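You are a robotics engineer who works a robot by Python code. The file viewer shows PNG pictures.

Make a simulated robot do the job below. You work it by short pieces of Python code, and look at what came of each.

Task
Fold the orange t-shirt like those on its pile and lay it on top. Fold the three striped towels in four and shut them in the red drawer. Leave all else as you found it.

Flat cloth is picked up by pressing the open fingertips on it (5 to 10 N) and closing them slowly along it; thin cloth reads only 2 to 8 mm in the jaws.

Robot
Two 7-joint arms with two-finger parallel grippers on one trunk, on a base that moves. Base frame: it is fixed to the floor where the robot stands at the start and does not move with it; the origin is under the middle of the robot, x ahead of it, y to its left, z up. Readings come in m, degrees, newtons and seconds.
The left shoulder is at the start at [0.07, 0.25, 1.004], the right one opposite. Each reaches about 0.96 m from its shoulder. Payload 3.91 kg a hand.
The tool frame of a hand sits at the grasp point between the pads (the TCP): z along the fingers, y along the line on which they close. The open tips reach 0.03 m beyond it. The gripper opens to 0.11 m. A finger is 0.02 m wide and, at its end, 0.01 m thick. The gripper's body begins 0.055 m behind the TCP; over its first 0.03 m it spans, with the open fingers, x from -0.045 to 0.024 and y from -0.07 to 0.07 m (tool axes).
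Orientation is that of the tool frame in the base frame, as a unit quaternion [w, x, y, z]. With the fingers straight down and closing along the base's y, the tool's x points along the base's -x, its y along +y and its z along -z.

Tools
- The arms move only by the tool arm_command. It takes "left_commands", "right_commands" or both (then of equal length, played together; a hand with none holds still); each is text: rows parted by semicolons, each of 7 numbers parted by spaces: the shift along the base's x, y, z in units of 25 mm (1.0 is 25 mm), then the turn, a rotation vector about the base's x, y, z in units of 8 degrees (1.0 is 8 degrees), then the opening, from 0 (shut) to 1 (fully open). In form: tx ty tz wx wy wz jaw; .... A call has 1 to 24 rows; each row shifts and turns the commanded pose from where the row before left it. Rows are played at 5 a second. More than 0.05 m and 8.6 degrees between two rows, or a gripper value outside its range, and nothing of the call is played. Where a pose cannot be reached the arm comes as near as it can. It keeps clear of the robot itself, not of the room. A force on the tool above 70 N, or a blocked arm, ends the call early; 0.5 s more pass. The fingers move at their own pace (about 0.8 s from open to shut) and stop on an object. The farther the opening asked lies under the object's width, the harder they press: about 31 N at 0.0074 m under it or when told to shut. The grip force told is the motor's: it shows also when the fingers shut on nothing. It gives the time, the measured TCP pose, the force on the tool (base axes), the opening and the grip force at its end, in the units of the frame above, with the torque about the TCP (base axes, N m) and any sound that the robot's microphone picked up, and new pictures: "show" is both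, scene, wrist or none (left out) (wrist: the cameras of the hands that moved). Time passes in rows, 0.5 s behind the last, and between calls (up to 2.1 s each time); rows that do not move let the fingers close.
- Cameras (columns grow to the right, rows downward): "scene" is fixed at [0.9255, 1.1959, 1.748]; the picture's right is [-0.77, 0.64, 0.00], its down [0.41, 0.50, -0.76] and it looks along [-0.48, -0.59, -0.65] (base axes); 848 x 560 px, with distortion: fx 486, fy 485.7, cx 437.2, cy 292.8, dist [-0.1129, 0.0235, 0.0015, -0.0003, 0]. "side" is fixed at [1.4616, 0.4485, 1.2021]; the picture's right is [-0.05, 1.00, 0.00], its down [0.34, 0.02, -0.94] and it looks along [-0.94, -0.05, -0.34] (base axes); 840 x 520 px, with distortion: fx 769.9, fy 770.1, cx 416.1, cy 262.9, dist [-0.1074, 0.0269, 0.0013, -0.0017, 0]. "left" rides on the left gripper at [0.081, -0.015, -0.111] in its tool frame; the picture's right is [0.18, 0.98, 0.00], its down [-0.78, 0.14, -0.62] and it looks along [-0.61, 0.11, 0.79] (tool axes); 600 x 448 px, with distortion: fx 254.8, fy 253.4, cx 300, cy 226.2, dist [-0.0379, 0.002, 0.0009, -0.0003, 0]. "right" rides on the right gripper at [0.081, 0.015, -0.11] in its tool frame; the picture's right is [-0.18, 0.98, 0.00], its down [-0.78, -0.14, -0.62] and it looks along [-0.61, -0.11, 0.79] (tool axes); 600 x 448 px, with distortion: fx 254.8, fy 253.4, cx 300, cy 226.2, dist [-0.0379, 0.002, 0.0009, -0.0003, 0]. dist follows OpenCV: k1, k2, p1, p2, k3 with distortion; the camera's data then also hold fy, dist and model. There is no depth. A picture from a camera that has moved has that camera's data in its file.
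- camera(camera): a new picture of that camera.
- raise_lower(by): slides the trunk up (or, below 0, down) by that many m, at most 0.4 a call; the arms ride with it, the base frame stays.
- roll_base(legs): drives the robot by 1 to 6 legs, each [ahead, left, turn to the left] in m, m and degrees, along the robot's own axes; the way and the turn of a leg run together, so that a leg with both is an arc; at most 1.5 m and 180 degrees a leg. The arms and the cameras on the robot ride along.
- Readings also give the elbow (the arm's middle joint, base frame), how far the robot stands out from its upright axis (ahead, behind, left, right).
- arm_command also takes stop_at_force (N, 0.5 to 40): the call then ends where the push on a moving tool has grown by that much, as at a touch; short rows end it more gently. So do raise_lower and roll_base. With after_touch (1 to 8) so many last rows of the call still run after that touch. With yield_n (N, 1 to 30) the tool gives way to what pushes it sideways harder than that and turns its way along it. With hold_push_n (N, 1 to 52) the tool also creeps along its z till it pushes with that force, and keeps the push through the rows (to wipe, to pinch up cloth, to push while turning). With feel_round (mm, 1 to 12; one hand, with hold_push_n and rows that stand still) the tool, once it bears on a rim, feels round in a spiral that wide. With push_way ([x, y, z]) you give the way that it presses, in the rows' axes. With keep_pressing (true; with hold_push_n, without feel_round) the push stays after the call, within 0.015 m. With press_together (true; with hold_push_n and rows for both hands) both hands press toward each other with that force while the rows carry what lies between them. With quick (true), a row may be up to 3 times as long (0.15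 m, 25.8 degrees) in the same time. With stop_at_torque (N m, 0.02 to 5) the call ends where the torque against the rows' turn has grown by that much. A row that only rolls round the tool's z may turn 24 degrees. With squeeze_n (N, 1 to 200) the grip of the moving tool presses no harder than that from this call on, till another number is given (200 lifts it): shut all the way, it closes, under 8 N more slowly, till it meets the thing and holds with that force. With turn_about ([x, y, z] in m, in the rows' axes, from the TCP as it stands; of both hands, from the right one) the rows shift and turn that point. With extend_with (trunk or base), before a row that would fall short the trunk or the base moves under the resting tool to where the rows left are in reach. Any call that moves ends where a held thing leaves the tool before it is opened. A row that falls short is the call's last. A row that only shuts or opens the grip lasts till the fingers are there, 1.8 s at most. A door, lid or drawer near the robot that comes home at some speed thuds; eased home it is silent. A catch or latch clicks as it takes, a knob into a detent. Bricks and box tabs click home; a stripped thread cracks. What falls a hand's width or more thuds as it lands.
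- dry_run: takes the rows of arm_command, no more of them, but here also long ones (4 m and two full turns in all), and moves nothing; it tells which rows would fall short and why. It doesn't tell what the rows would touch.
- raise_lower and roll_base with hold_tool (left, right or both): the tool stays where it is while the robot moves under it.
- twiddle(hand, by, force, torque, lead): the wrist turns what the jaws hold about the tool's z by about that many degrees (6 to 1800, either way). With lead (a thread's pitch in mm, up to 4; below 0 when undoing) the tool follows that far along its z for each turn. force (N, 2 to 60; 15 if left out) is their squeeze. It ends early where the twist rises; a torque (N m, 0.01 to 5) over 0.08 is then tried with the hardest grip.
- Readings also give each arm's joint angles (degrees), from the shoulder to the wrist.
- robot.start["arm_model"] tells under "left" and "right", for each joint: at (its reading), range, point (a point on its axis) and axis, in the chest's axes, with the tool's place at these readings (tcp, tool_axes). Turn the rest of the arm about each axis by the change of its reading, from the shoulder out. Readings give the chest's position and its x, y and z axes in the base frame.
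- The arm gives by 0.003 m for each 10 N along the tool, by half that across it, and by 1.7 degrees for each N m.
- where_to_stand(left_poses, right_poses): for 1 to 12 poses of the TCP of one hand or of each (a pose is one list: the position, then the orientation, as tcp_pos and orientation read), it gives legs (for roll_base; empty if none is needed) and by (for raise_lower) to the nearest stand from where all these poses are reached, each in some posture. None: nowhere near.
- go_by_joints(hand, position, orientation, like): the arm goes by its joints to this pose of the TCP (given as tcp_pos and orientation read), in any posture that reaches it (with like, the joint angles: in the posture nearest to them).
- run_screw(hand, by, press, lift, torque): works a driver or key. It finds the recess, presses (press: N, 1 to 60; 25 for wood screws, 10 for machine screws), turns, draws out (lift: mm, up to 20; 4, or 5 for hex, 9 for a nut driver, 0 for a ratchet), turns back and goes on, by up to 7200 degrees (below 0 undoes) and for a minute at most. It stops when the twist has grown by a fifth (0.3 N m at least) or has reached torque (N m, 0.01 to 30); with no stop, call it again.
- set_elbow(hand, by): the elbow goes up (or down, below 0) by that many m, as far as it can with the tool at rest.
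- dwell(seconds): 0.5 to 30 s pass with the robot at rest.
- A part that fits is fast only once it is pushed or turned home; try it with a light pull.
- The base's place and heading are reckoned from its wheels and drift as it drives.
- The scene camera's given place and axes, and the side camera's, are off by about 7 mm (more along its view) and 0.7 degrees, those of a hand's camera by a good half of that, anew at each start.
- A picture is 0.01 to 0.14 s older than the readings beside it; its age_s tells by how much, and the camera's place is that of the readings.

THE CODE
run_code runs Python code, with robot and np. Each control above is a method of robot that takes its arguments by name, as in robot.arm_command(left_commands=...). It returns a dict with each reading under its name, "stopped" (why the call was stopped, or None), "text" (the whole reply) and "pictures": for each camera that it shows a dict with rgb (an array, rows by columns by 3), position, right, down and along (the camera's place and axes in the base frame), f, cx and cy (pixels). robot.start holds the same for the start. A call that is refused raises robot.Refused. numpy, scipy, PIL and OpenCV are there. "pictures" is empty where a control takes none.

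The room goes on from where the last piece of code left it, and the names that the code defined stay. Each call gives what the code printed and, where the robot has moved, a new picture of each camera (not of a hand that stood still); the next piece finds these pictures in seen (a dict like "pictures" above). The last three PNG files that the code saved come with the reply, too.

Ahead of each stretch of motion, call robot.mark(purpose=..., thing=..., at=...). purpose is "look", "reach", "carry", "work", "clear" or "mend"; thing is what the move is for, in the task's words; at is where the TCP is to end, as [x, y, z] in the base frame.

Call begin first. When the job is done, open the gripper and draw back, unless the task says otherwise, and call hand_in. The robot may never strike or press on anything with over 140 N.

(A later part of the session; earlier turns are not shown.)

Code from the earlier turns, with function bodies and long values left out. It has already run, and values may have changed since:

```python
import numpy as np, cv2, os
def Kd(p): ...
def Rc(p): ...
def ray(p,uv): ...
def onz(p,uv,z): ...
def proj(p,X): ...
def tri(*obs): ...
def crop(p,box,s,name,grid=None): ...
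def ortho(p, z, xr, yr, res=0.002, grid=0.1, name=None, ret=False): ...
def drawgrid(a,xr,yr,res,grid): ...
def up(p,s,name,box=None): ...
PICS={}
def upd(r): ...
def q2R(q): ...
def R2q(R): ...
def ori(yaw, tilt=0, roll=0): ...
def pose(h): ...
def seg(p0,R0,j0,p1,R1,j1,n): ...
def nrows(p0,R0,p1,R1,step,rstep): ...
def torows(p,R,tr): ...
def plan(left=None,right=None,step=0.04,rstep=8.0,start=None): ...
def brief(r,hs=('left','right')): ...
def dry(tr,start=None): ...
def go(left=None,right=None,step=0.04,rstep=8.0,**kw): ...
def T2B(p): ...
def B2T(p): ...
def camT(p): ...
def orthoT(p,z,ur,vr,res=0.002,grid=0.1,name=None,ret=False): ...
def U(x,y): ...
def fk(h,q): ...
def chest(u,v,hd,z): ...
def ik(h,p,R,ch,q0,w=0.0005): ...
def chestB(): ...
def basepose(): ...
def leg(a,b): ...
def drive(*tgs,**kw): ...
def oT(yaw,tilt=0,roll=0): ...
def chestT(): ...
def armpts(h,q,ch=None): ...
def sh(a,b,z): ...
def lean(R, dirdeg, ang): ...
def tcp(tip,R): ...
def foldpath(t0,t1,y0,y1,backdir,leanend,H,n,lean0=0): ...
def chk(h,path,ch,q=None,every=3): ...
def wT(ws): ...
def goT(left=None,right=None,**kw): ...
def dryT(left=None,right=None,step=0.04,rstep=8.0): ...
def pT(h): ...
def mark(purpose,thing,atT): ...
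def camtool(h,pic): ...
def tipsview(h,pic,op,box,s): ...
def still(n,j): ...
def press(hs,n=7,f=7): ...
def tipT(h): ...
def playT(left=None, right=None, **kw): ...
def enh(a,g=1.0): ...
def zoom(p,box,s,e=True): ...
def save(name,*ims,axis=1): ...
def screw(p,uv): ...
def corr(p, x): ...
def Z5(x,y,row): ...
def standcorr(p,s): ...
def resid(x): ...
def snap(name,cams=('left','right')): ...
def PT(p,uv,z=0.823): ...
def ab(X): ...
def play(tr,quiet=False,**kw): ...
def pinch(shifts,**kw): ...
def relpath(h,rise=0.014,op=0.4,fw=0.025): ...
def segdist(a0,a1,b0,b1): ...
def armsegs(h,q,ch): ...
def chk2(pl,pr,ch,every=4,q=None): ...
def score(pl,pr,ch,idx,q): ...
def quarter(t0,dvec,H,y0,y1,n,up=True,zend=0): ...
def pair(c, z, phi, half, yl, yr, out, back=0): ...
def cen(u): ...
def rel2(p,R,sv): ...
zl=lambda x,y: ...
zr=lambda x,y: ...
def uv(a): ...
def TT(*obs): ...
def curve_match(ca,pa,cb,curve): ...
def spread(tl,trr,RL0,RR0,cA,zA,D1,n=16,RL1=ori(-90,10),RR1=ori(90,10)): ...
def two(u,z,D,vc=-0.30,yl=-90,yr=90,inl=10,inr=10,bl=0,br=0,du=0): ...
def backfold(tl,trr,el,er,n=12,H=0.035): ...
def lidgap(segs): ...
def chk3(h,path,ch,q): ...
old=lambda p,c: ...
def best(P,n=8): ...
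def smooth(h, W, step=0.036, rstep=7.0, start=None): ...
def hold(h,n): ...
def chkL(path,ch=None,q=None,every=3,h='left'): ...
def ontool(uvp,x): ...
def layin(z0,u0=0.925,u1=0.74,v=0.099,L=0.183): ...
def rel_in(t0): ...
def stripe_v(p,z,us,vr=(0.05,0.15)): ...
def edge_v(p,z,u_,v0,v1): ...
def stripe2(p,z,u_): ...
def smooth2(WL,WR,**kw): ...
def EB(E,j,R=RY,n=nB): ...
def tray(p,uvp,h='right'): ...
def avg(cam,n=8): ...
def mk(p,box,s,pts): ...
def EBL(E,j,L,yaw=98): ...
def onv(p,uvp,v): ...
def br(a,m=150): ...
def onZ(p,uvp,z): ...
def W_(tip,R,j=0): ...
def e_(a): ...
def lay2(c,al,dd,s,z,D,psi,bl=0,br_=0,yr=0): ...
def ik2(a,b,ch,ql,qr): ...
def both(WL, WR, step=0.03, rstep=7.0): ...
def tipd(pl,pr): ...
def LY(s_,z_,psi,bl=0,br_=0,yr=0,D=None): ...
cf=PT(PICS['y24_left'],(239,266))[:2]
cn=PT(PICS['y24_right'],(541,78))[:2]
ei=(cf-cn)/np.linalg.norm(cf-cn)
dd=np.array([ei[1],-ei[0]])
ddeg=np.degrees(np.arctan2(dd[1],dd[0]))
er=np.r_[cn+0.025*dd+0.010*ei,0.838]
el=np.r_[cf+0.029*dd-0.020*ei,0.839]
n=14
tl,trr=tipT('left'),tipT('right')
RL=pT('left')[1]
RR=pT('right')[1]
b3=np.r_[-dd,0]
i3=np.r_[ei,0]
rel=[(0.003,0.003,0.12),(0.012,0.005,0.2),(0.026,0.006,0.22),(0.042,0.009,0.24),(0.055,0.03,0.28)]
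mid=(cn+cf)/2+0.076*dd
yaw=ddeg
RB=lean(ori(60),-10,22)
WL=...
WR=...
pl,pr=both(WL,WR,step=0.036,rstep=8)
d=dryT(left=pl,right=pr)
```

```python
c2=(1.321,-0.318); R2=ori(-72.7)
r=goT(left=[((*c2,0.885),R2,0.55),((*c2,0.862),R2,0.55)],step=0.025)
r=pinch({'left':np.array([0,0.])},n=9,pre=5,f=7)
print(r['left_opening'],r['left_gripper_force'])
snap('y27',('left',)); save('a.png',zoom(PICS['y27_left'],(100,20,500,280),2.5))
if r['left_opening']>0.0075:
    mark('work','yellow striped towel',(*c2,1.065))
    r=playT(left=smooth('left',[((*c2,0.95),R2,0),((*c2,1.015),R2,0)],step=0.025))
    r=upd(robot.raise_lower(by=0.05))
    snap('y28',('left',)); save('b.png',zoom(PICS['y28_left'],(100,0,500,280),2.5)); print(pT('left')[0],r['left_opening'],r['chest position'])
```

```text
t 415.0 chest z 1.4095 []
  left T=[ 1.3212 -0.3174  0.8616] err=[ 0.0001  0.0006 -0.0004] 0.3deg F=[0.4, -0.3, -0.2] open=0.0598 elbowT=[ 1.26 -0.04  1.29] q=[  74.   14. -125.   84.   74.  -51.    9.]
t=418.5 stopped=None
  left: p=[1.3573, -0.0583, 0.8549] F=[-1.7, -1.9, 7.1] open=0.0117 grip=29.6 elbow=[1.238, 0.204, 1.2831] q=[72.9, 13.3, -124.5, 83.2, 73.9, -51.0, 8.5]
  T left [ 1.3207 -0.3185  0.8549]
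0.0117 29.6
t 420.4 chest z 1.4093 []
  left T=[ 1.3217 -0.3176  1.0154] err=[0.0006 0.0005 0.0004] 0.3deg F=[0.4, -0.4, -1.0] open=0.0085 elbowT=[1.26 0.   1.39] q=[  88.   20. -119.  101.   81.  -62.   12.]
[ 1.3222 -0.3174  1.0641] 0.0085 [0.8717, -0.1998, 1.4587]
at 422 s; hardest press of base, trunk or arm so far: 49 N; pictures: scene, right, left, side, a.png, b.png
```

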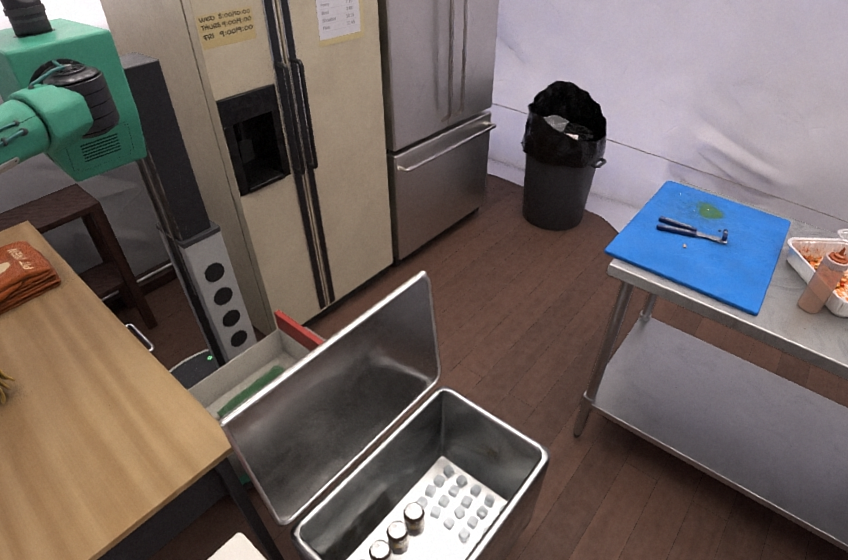

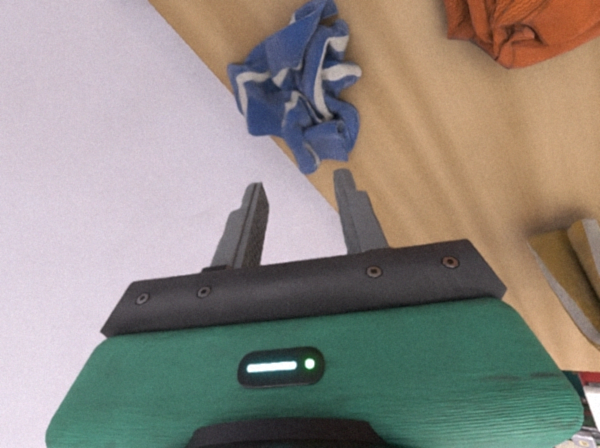

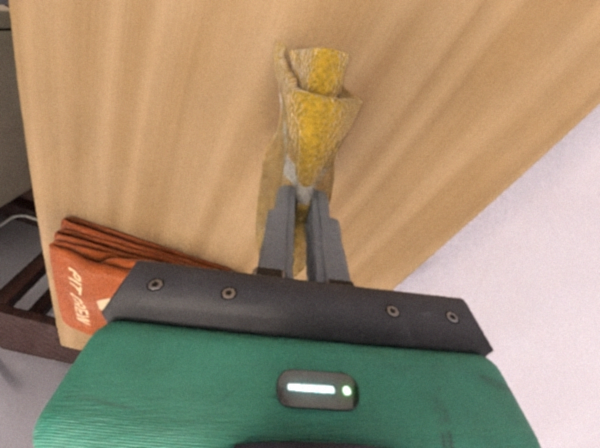

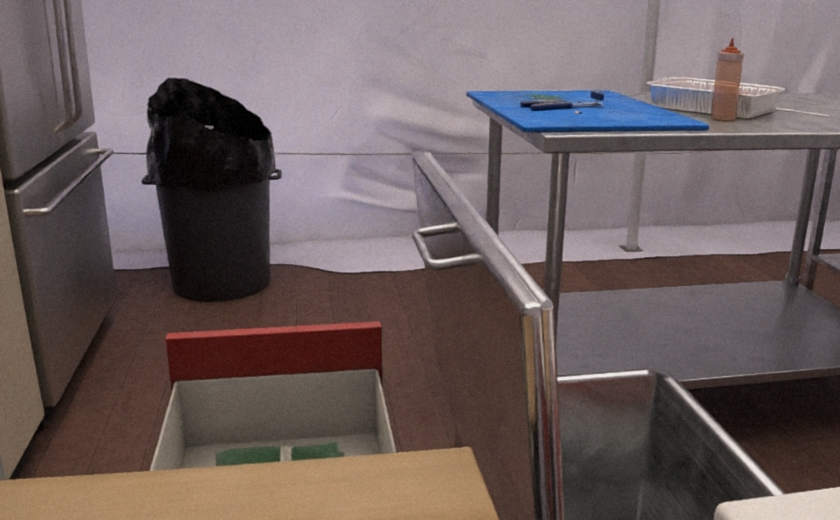

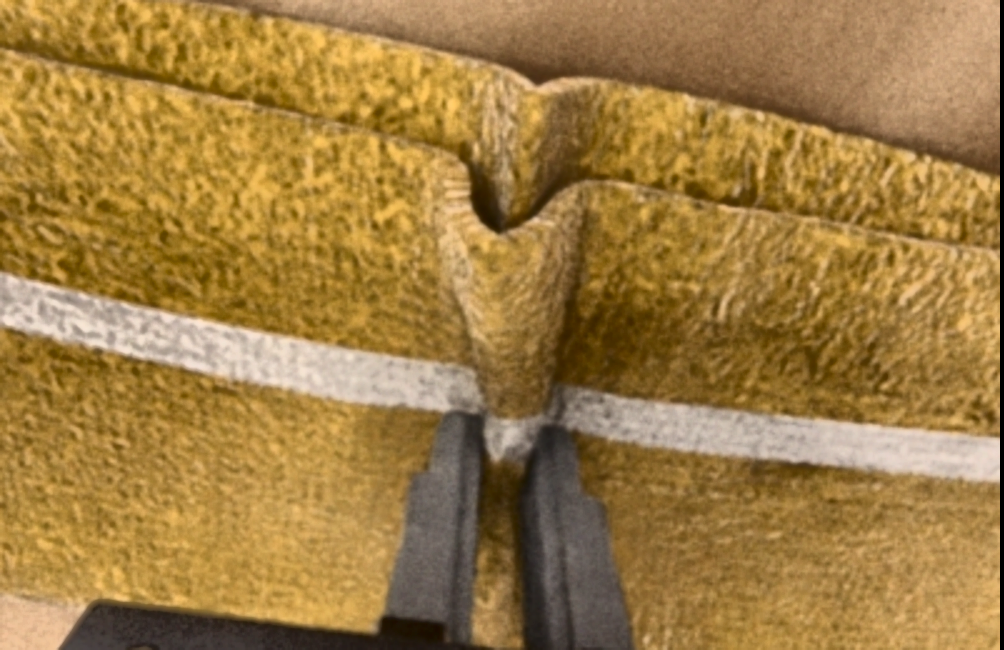

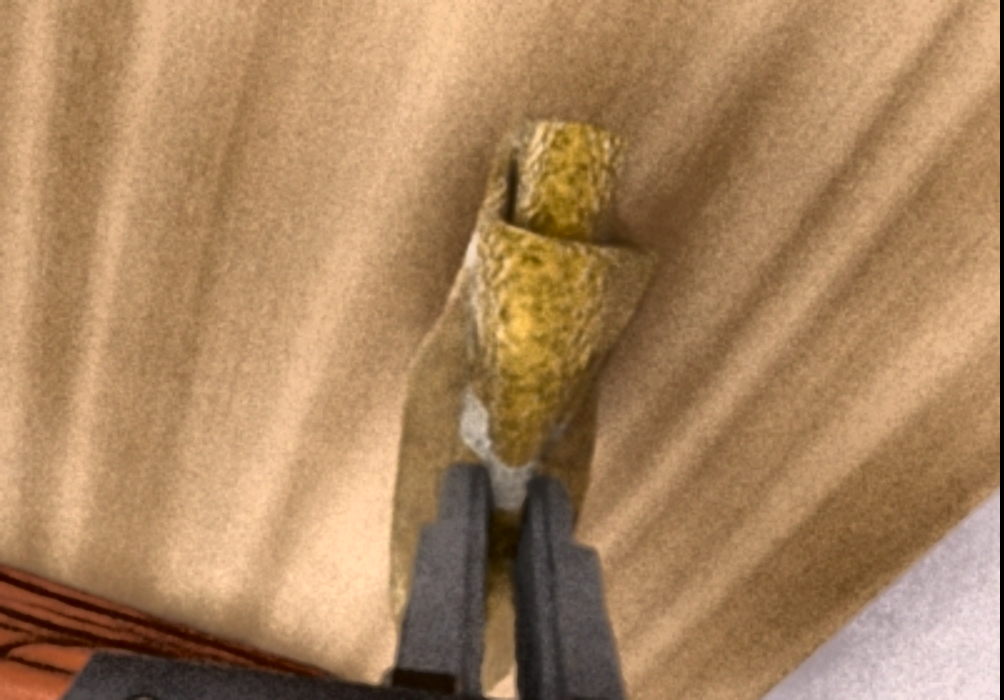

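```python
pa=smooth('left',[((1.16,-0.04,1.068),ori(-82),0),((1.0,0.09,1.06),lean(ori(-88),180,4),0),((0.935,0.099,1.025),lean(ori(-90),180,5),0),((0.925,0.099,0.905),ori(-90),0)],step=0.03,rstep=6)
d=dryT(left=pa); print(len(pa),d['text'][:300])
q=chkL(pa,every=3)
def layin2(zt,v=0.099):
    W=[]
    for u_,h,ln in[(0.90,0.183,1),(0.87,0.166,4),(0.83,0.131,7),(0.777,0.073,7),(0.728,0.022,1)]:
        R=lean(ori(-90),0,ln); W.append((tcp([u_,v,zt+h],R),R,0))
    return W
pb=smooth('left',layin2(0.66),step=0.02,start=pa[-1]); chkL(pb,q=q,every=3)
print(dryT(left=pa+pb)['text'][:200])
if 'short' not in d['text']:
    mark('carry','yellow striped towel',pb[-1][0])
    r=playT(left=pa)
    snap('y29',('left','side'))
    orthoT(PICS['y29_left'],0.655,(0.60,1.02),(-0.08,0.28),0.0006,0.05,'a.png')
```

```text
every row is in reach
25 every row is in reach
0 [ 1.31 -0.29  1.07] 0.0 0 [  89.   23. -121.  104.   80.  -60.   11.] [1.26 0.03 1.44] lid 0.554 gap 0.33 ('wrist', 'body')
3 [ 1.27 -0.21  1.07] 0.0 0 [  91.   35. -125.  115.   75.  -59.    8.] [1.22 0.1  1.46] lid 0.525 gap 0.39 ('upper', 'upper')
6 [ 1.23 -0.13  1.07] 0.0 0 [  93.   48. -131.  124.   68.  -57.    3.] [1.17 0.17 1.46] lid 0.459 gap 0.39 ('upper', 'upper')
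9 [ 1.18 -0.06  1.07] 0.0 0 [  96.   61. -137.  130.   62.  -57.   -5.] [1.09 0.23 1.47] lid 0.387 gap 0.39 ('upper', 'upper')
12 [1.12 0.   1.07] 0.0 0 [  98.   79. -142.  134.   58.  -59.  -20.] [0.98 0.27 1.46] lid 0.321 gap 0.39 ('upper', 'upper')
15 [1.05 0.06 1.06] 0.0 0 [  93.  100. -138.  136.   56.  -63.  -41.] [0.83 0.28 1.44] lid 0.262 gap 0.39 ('upper', 'upper')
18 [0.98 0.09 1.05] 0.0 0 [  85.  113. -136.  137.   52.  -60.  -54.] [0.74 0.26 1.46] lid 0.226 gap 0.39 ('upper', 'upper')
21 [0.93 0.1  1.  ] 0.0 0 [  78.  109. -145.  132.   39.  -46.  -46.] [0.77 0.27 1.47] lid 0.185 gap 0.39 ('upper', 'upper')
24 [0.92 0.1  0.9 ] 0.0 0 [  56.   84. -142.  119.    6.  -33.   -0.] [0.92 0.28 1.42] lid 0.127 gap 0.39 ('upper', 'upper')
0 [0.91 0.1  0.89] 0.0 0 [  51.   81. -141.  117.   -1.  -32.    8.] [0.93 0.28 1.4 ] lid 0.121 gap 0.39 ('upper', 'upper')
3 [0.87 0.1  0.85] 0.0 0 [  35.   76. -136.  111.  -24.  -36.   31.] [0.94 0.27 1.36] lid 0.115 gap 0.39 ('upper', 'upper')
6 [0.82 0.1  0.82] 0.0 0 [  24.   69. -134.  103.  -38.  -42.   46.] [0.94 0.25 1.31] lid 0.074 gap 0.39 ('upper', 'upper')
9 [0.78 0.1  0.77] 0.0 0 [  16.   62. -132.   93.  -42.  -44.   55.] [0.93 0.23 1.26] lid 0.066 gap 0.39 ('upper', 'upper')
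12 [0.74 0.1  0.73] 0.0 0 [  11.   55. -131.   83.  -42.  -40.   60.] [0.92 0.2  1.22] lid 0.072 gap 0.39 ('upper', 'upper')
13 [0.73 0.1  0.71] 0.0 0 [   9.   52. -131.   79.  -41.  -38.   61.] [0.92 0.19 1.21] lid 0.072 gap 0.39 ('upper', 'upper')
every row is in reach
every row is in reach
t 431.8 chest z 1.4587 []
  left T=[0.9246 0.1002 0.9061] err=[-0.0006  0.0011  0.0011] 0.4deg F=[0.6, -0.7, -1.2] open=0.0083 elbowT=[0.9  0.28 1.42] q=[  36.   86. -122.  120.    9.  -33.   -6.]
at 432 s; hardest press of base, trunk or arm so far: 49 N; pictures: scene, left, side, a.png
```

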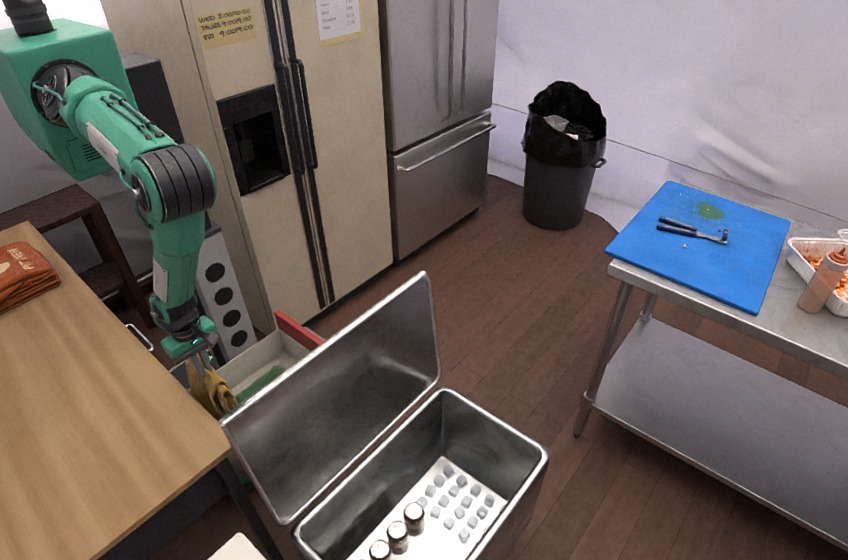

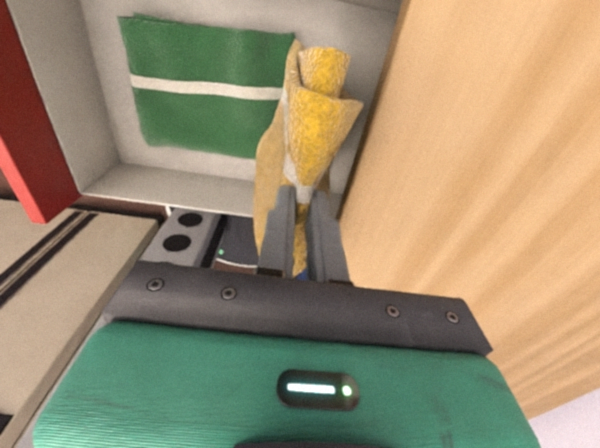

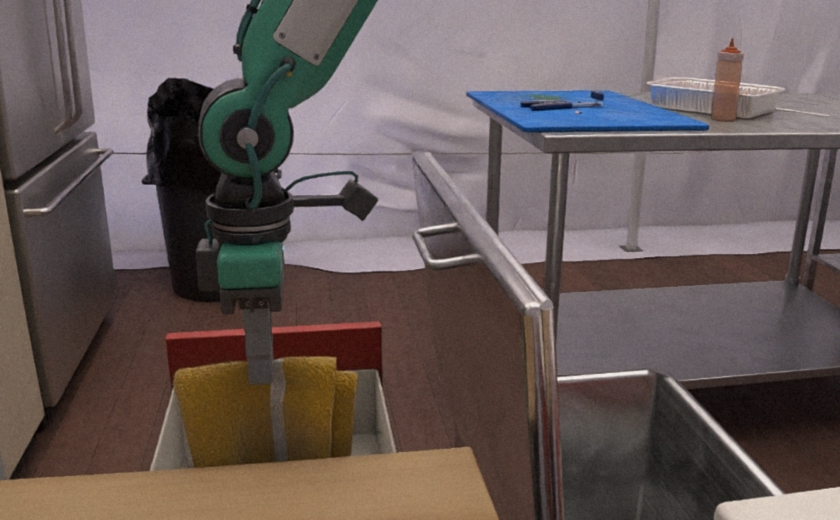

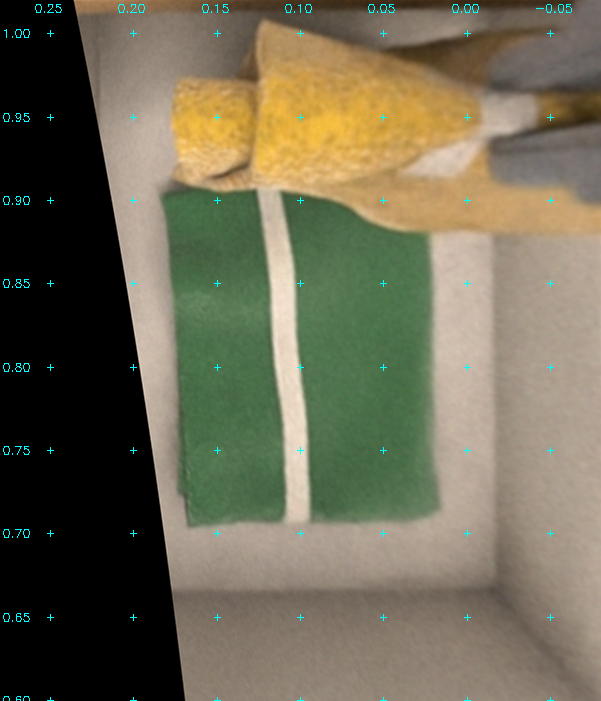

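```python
W=[]
for u_,z_,ln in[(0.918,0.852,0),(0.895,0.842,2),(0.865,0.824,4),(0.826,0.79,7),(0.775,0.733,7),(0.728,0.682,1)]:
    R=lean(ori(-90),0,ln); W.append((tcp([u_,0.097,z_],R),R,0))
pb=smooth('left',W,step=0.02); print(dryT(left=pb)['text'][:100])
r=playT(left=pb)
snap('y30',('left',)); save('a.png',zoom(PICS['y30_left'],(200,20,600,300),3))
```

```text
every row is in reach
every row is in reach
t 438.5 chest z 1.4602 []
  left T=[0.7275 0.096  0.7126] err=[ 0.0002 -0.0009  0.0006] 0.6deg F=[0.8, -0.1, 0.0] open=0.0083 elbowT=[0.88 0.21 1.22] q=[   2.   55. -118.   80.  -42.  -36.   54.]
at 438 s; hardest press of base, trunk or arm so far: 49 N; pictures: scene, left, side, a.png
```

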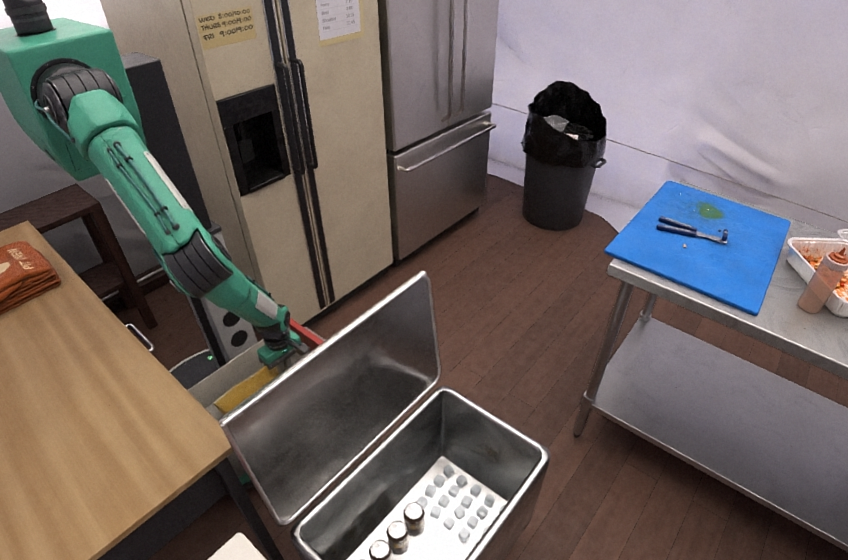

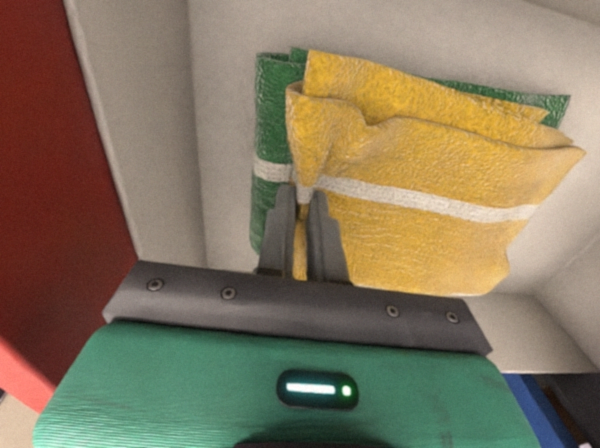

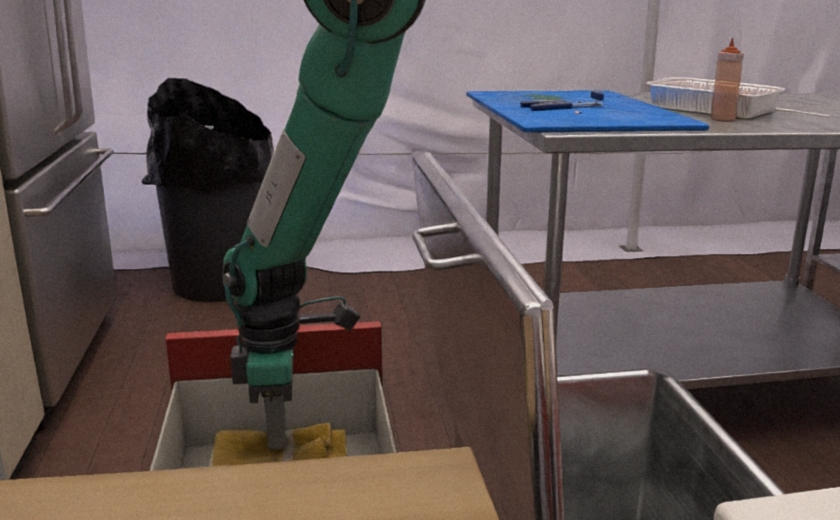

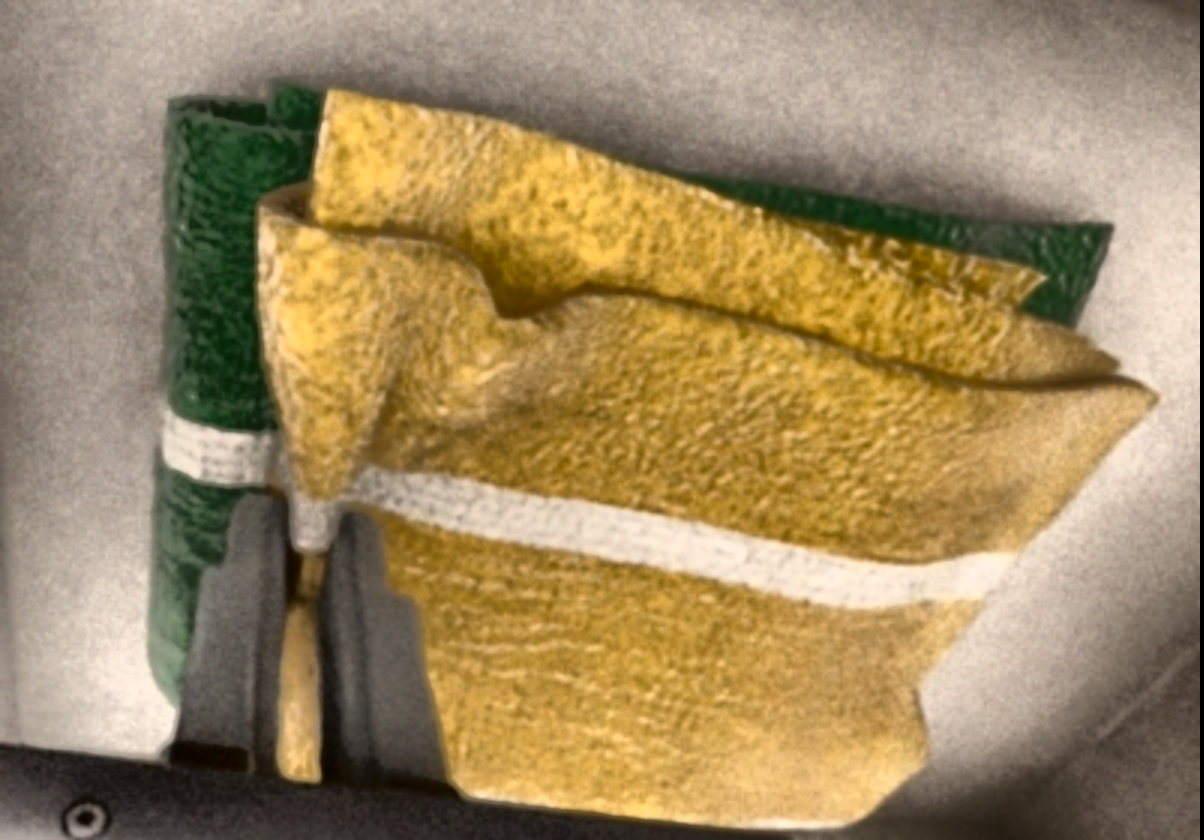

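```python
t0=tipT('left')
def rel_in2(t0):
    W=[]
    for du,dz,ln,j in[(-0.004,-0.001,-1,0.14),(-0.009,-0.002,-4,0.24),(-0.015,-0.002,-8,0.31),(-0.024,0.001,-12,0.33),(-0.033,0.008,-16,0.33),(-0.037,0.024,-16,0.33),(-0.030,0.05,-12,0.33)]:
        R=lean(ori(-90),0,ln); W.append((tcp(t0+[du,0,dz],R),R,j))
    return W
pa=rel_in2(t0); pa+=smooth('left',[((0.76,0.099,0.80),ori(-90),0.4),((0.82,0.099,0.85),ori(-90),0.42)],start=pa[-1],step=0.03)
print(dryT(left=pa)['text'][:100]); chkL(pa,every=3)
mark('clear','yellow striped towel',pa[-1][0])
r=playT(left=pa)
snap('y31',('left','side'))
save('a.png',zoom(PICS['y31_left'],(100,0,500,300),2.8))
orthoT(PICS['y31_left'],0.675,(0.62,1.02),(-0.06,0.26),0.0005,0.05,'b.png');
```

```text
every row is in reach
every row is in reach
0 [0.72 0.1  0.71] 0.0 0 [   3.   55. -120.   80.  -38.  -33.   51.] [0.89 0.2  1.22] lid 0.075 gap 0.39 ('upper', 'upper')
3 [0.71 0.1  0.71] 0.0 0 [  12.   53. -130.   80.  -22.  -26.   43.] [0.92 0.2  1.21] lid 0.078 gap 0.39 ('upper', 'upper')
6 [0.7  0.1  0.76] 0.0 0 [  14.   59. -132.   90.  -22.  -30.   40.] [0.92 0.22 1.25] lid 0.074 gap 0.39 ('upper', 'upper')
9 [0.78 0.1  0.81] 0.0 0 [  18.   69. -129.  102.  -32.  -37.   40.] [0.92 0.25 1.31] lid 0.067 gap 0.39 ('upper', 'upper')
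11 [0.82 0.1  0.85] 0.0 0 [  26.   75. -130.  110.  -23.  -35.   29.] [0.92 0.27 1.35] lid 0.094 gap 0.39 ('upper', 'upper')
t 441.4 chest z 1.4594 []
  left T=[0.8195 0.0997 0.8493] err=[-0.0006  0.0006 -0.0007] 0.3deg F=[0.6, -0.6, -0.7] open=0.0466 elbowT=[0.9  0.27 1.36] q=[  13.   78. -115.  110.  -20.  -34.   23.]
at 441 s; hardest press of base, trunk or arm so far: 49 N; pictures: scene, left, side, a.png, b.png
```

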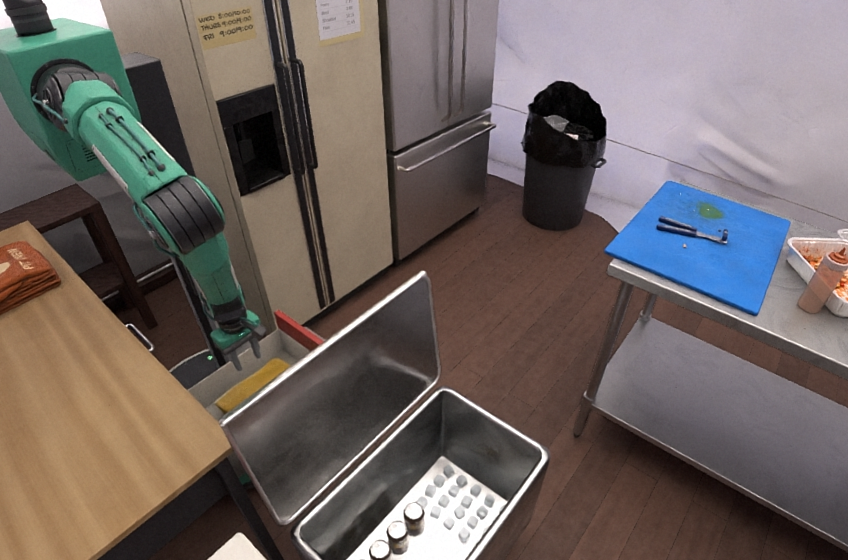

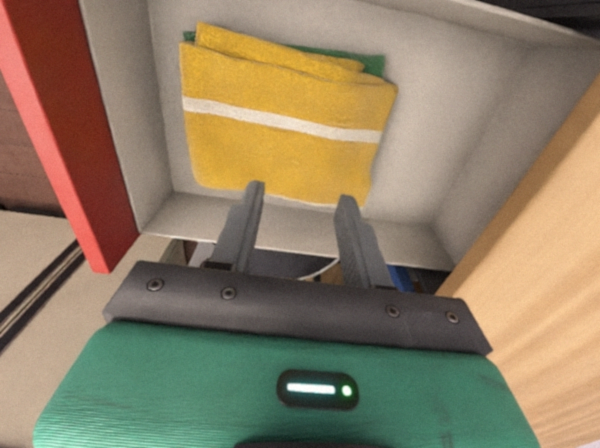

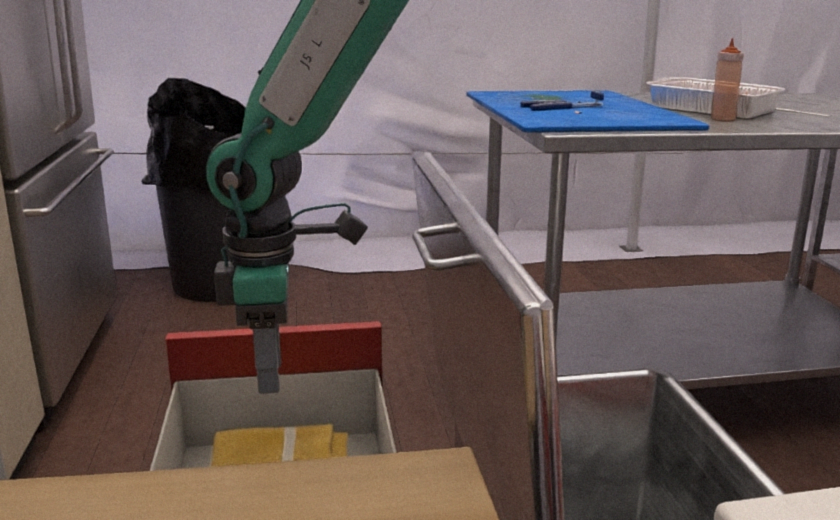

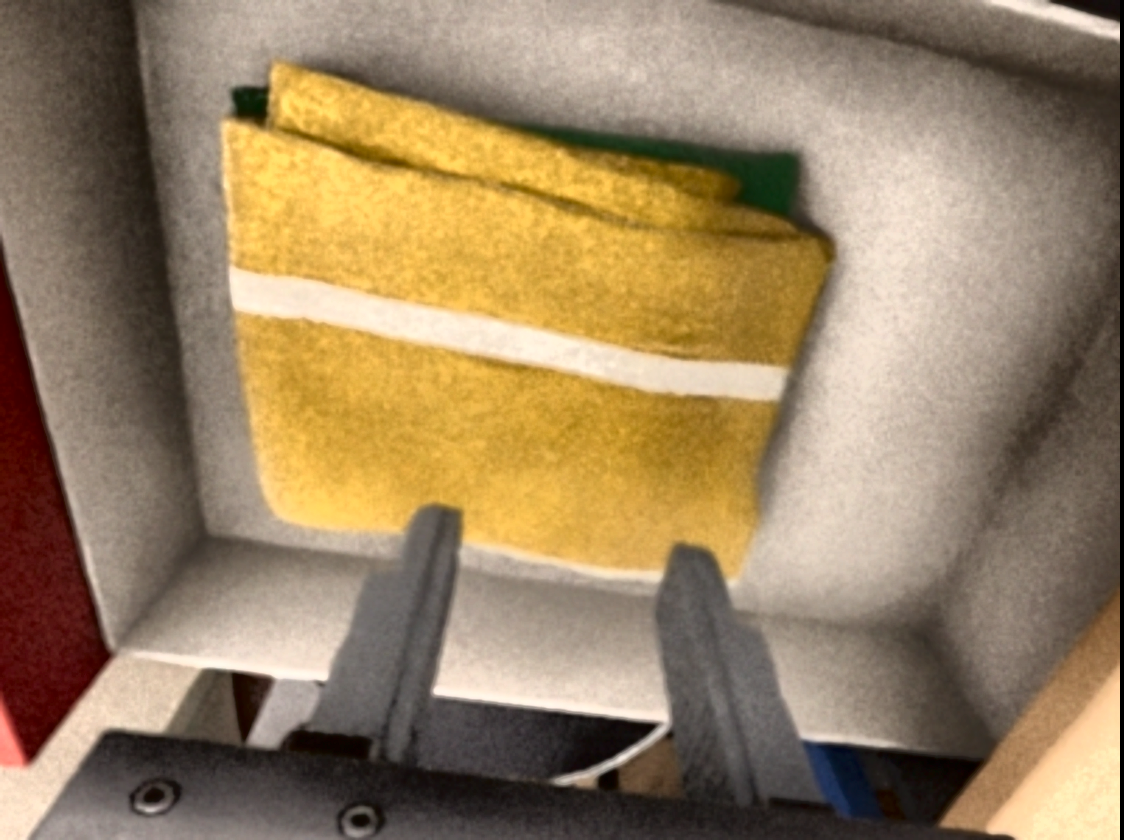

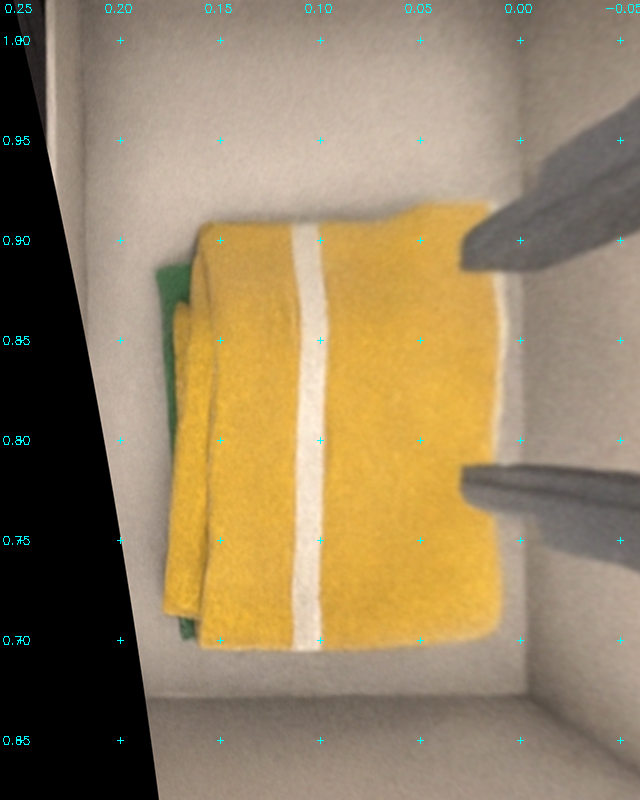

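```python
PICS['y31_left']=avg('left',6)
A,B=PICS['y30_left'],PICS['y31_left']
save('a.png',zoom(A,(440,70,600,190),8)); save('b.png',zoom(B,(300,35,420,125),10))
print('low corner',TT((A,(548.5,112)),(B,(364.5,66))))
print('2nd corner',TT((A,(574,142)),(B,(391,82))))
print('top corner',TT((A,(586,153)),(B,(398,89))))
print('green corner',TT((A,(571,94.5)),(B,(385,55))))
print('inner fold',TT((A,(309,50)),(B,(198,22))))
```

```text
low corner (array([0.8725, 0.1708, 0.6615]), [0.001, 0.001])
2nd corner (array([0.9033, 0.1601, 0.6632]), [0.0011, 0.0011])
top corner (array([0.9108, 0.1561, 0.6692]), [0.0009, 0.0009])
green corner (array([0.8929, 0.1832, 0.6486]), [0.0006, 0.0006])
inner fold (array([0.7192, 0.1771, 0.6896]), [0.0014, 0.0014])
at 441 s; hardest press of base, trunk or arm so far: 49 N; pictures: a.png, b.png
```

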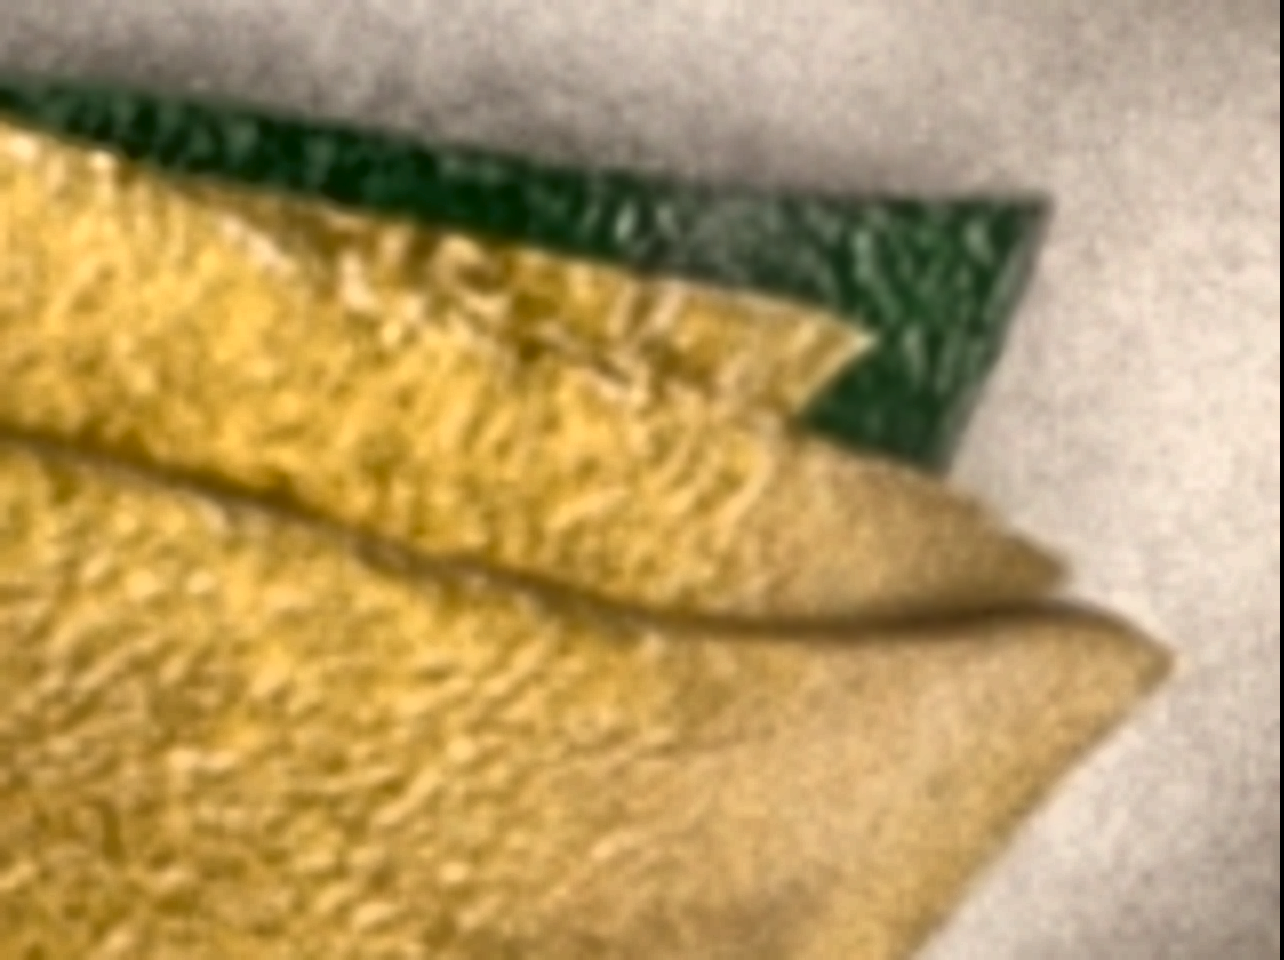

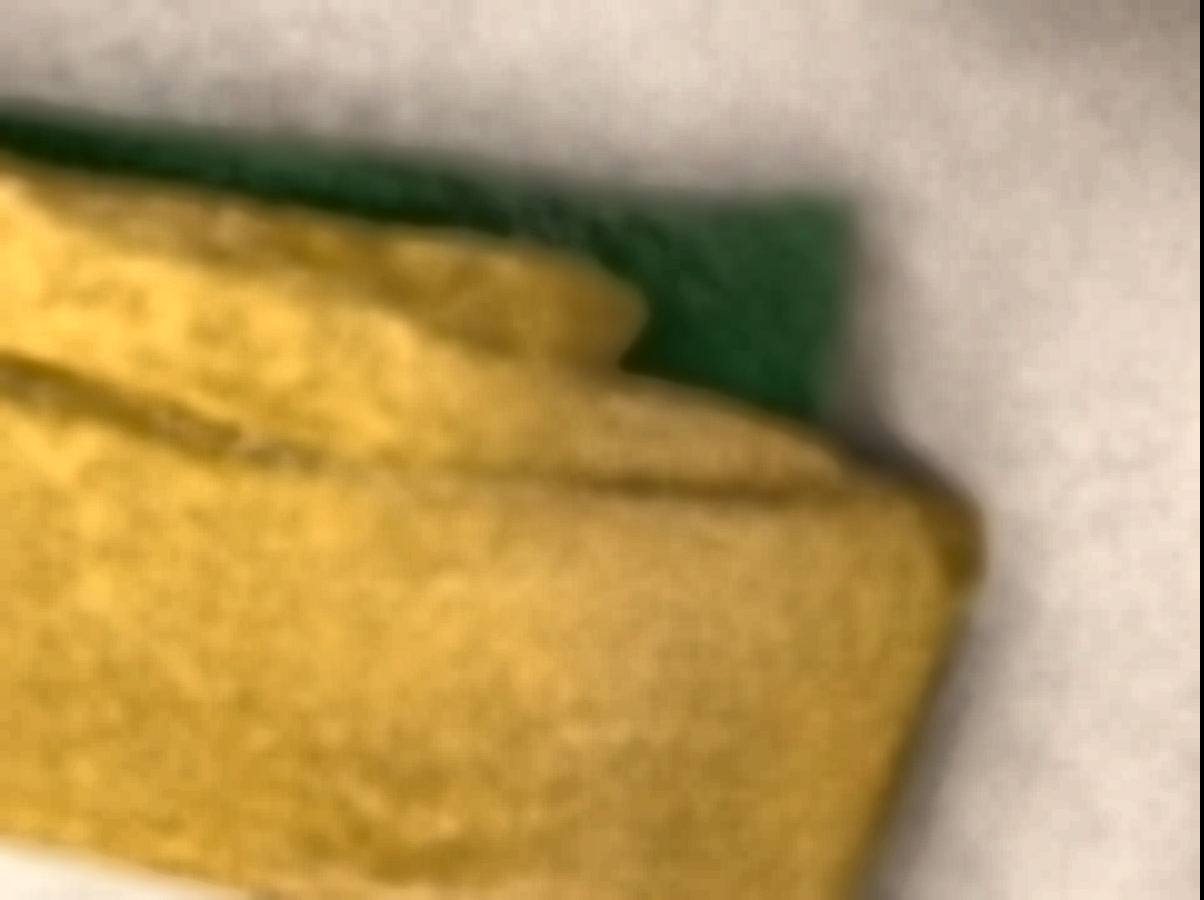

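```python
PICS['b1_right']=avg('right',6)
save('a.png',zoom(PICS['b0_right'],(195,0,375,200),5.5))
for o in best([1.58,-0.74,0.85],14): print(o)
def rot(a,k): return np.ascontiguousarray(np.rot90(a,k))
save('b.png',rot(zoom(PICS['y25_left'],(490,0,600,115),7),1),rot(zoom(PICS['y25_right'],(95,195,205,290),7),2))
save('c.png',rot(zoom(PICS['c5_left'],(320,190,460,300),6),2),rot(zoom(PICS['g5_left'],(270,0,420,70),6),2),axis=0)
```

```text
(0.37, 'b0_right', array([290., 122.]), array([ 1.38, -0.78,  1.16]))
(0.41, 'b1_right', array([302., 106.]), array([ 1.38, -0.78,  1.21]))
(0.62, 'y25_left', array([553.,  26.]), array([ 1.54, -0.13,  0.97]))
(0.65, 'g5_left', array([347.,  35.]), array([ 1.09, -0.34,  0.98]))
(0.65, 'g6_left', array([348.,  35.]), array([ 1.09, -0.34,  0.98]))
(0.72, 'g4_left', array([346.,  35.]), array([ 1.03, -0.3 ,  0.99]))
(0.73, 'c2_left', array([569., 159.]), array([ 1.02, -0.59,  1.29]))
(0.76, 'c1_left', array([218., 231.]), array([ 1.1 , -0.38,  1.32]))
(0.83, 'y10_right', array([216., 179.]), array([ 1.22, -0.48,  1.55]))
(0.89, 'g1_left', array([381., 200.]), array([1.17, 0.01, 1.08]))
(0.89, 'y0_left', array([382., 183.]), array([1.18, 0.01, 1.13]))
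(0.89, 'y3_left', array([382., 183.]), array([1.18, 0.01, 1.13]))
(0.89, 'y7_left', array([382., 183.]), array([1.18, 0.01, 1.13]))
(0.92, 'g3_left', array([383., 166.]), array([1.17, 0.01, 1.19]))
at 441 s; hardest press of base, trunk or arm so far: 49 N; pictures: a.png, b.png, c.png
```

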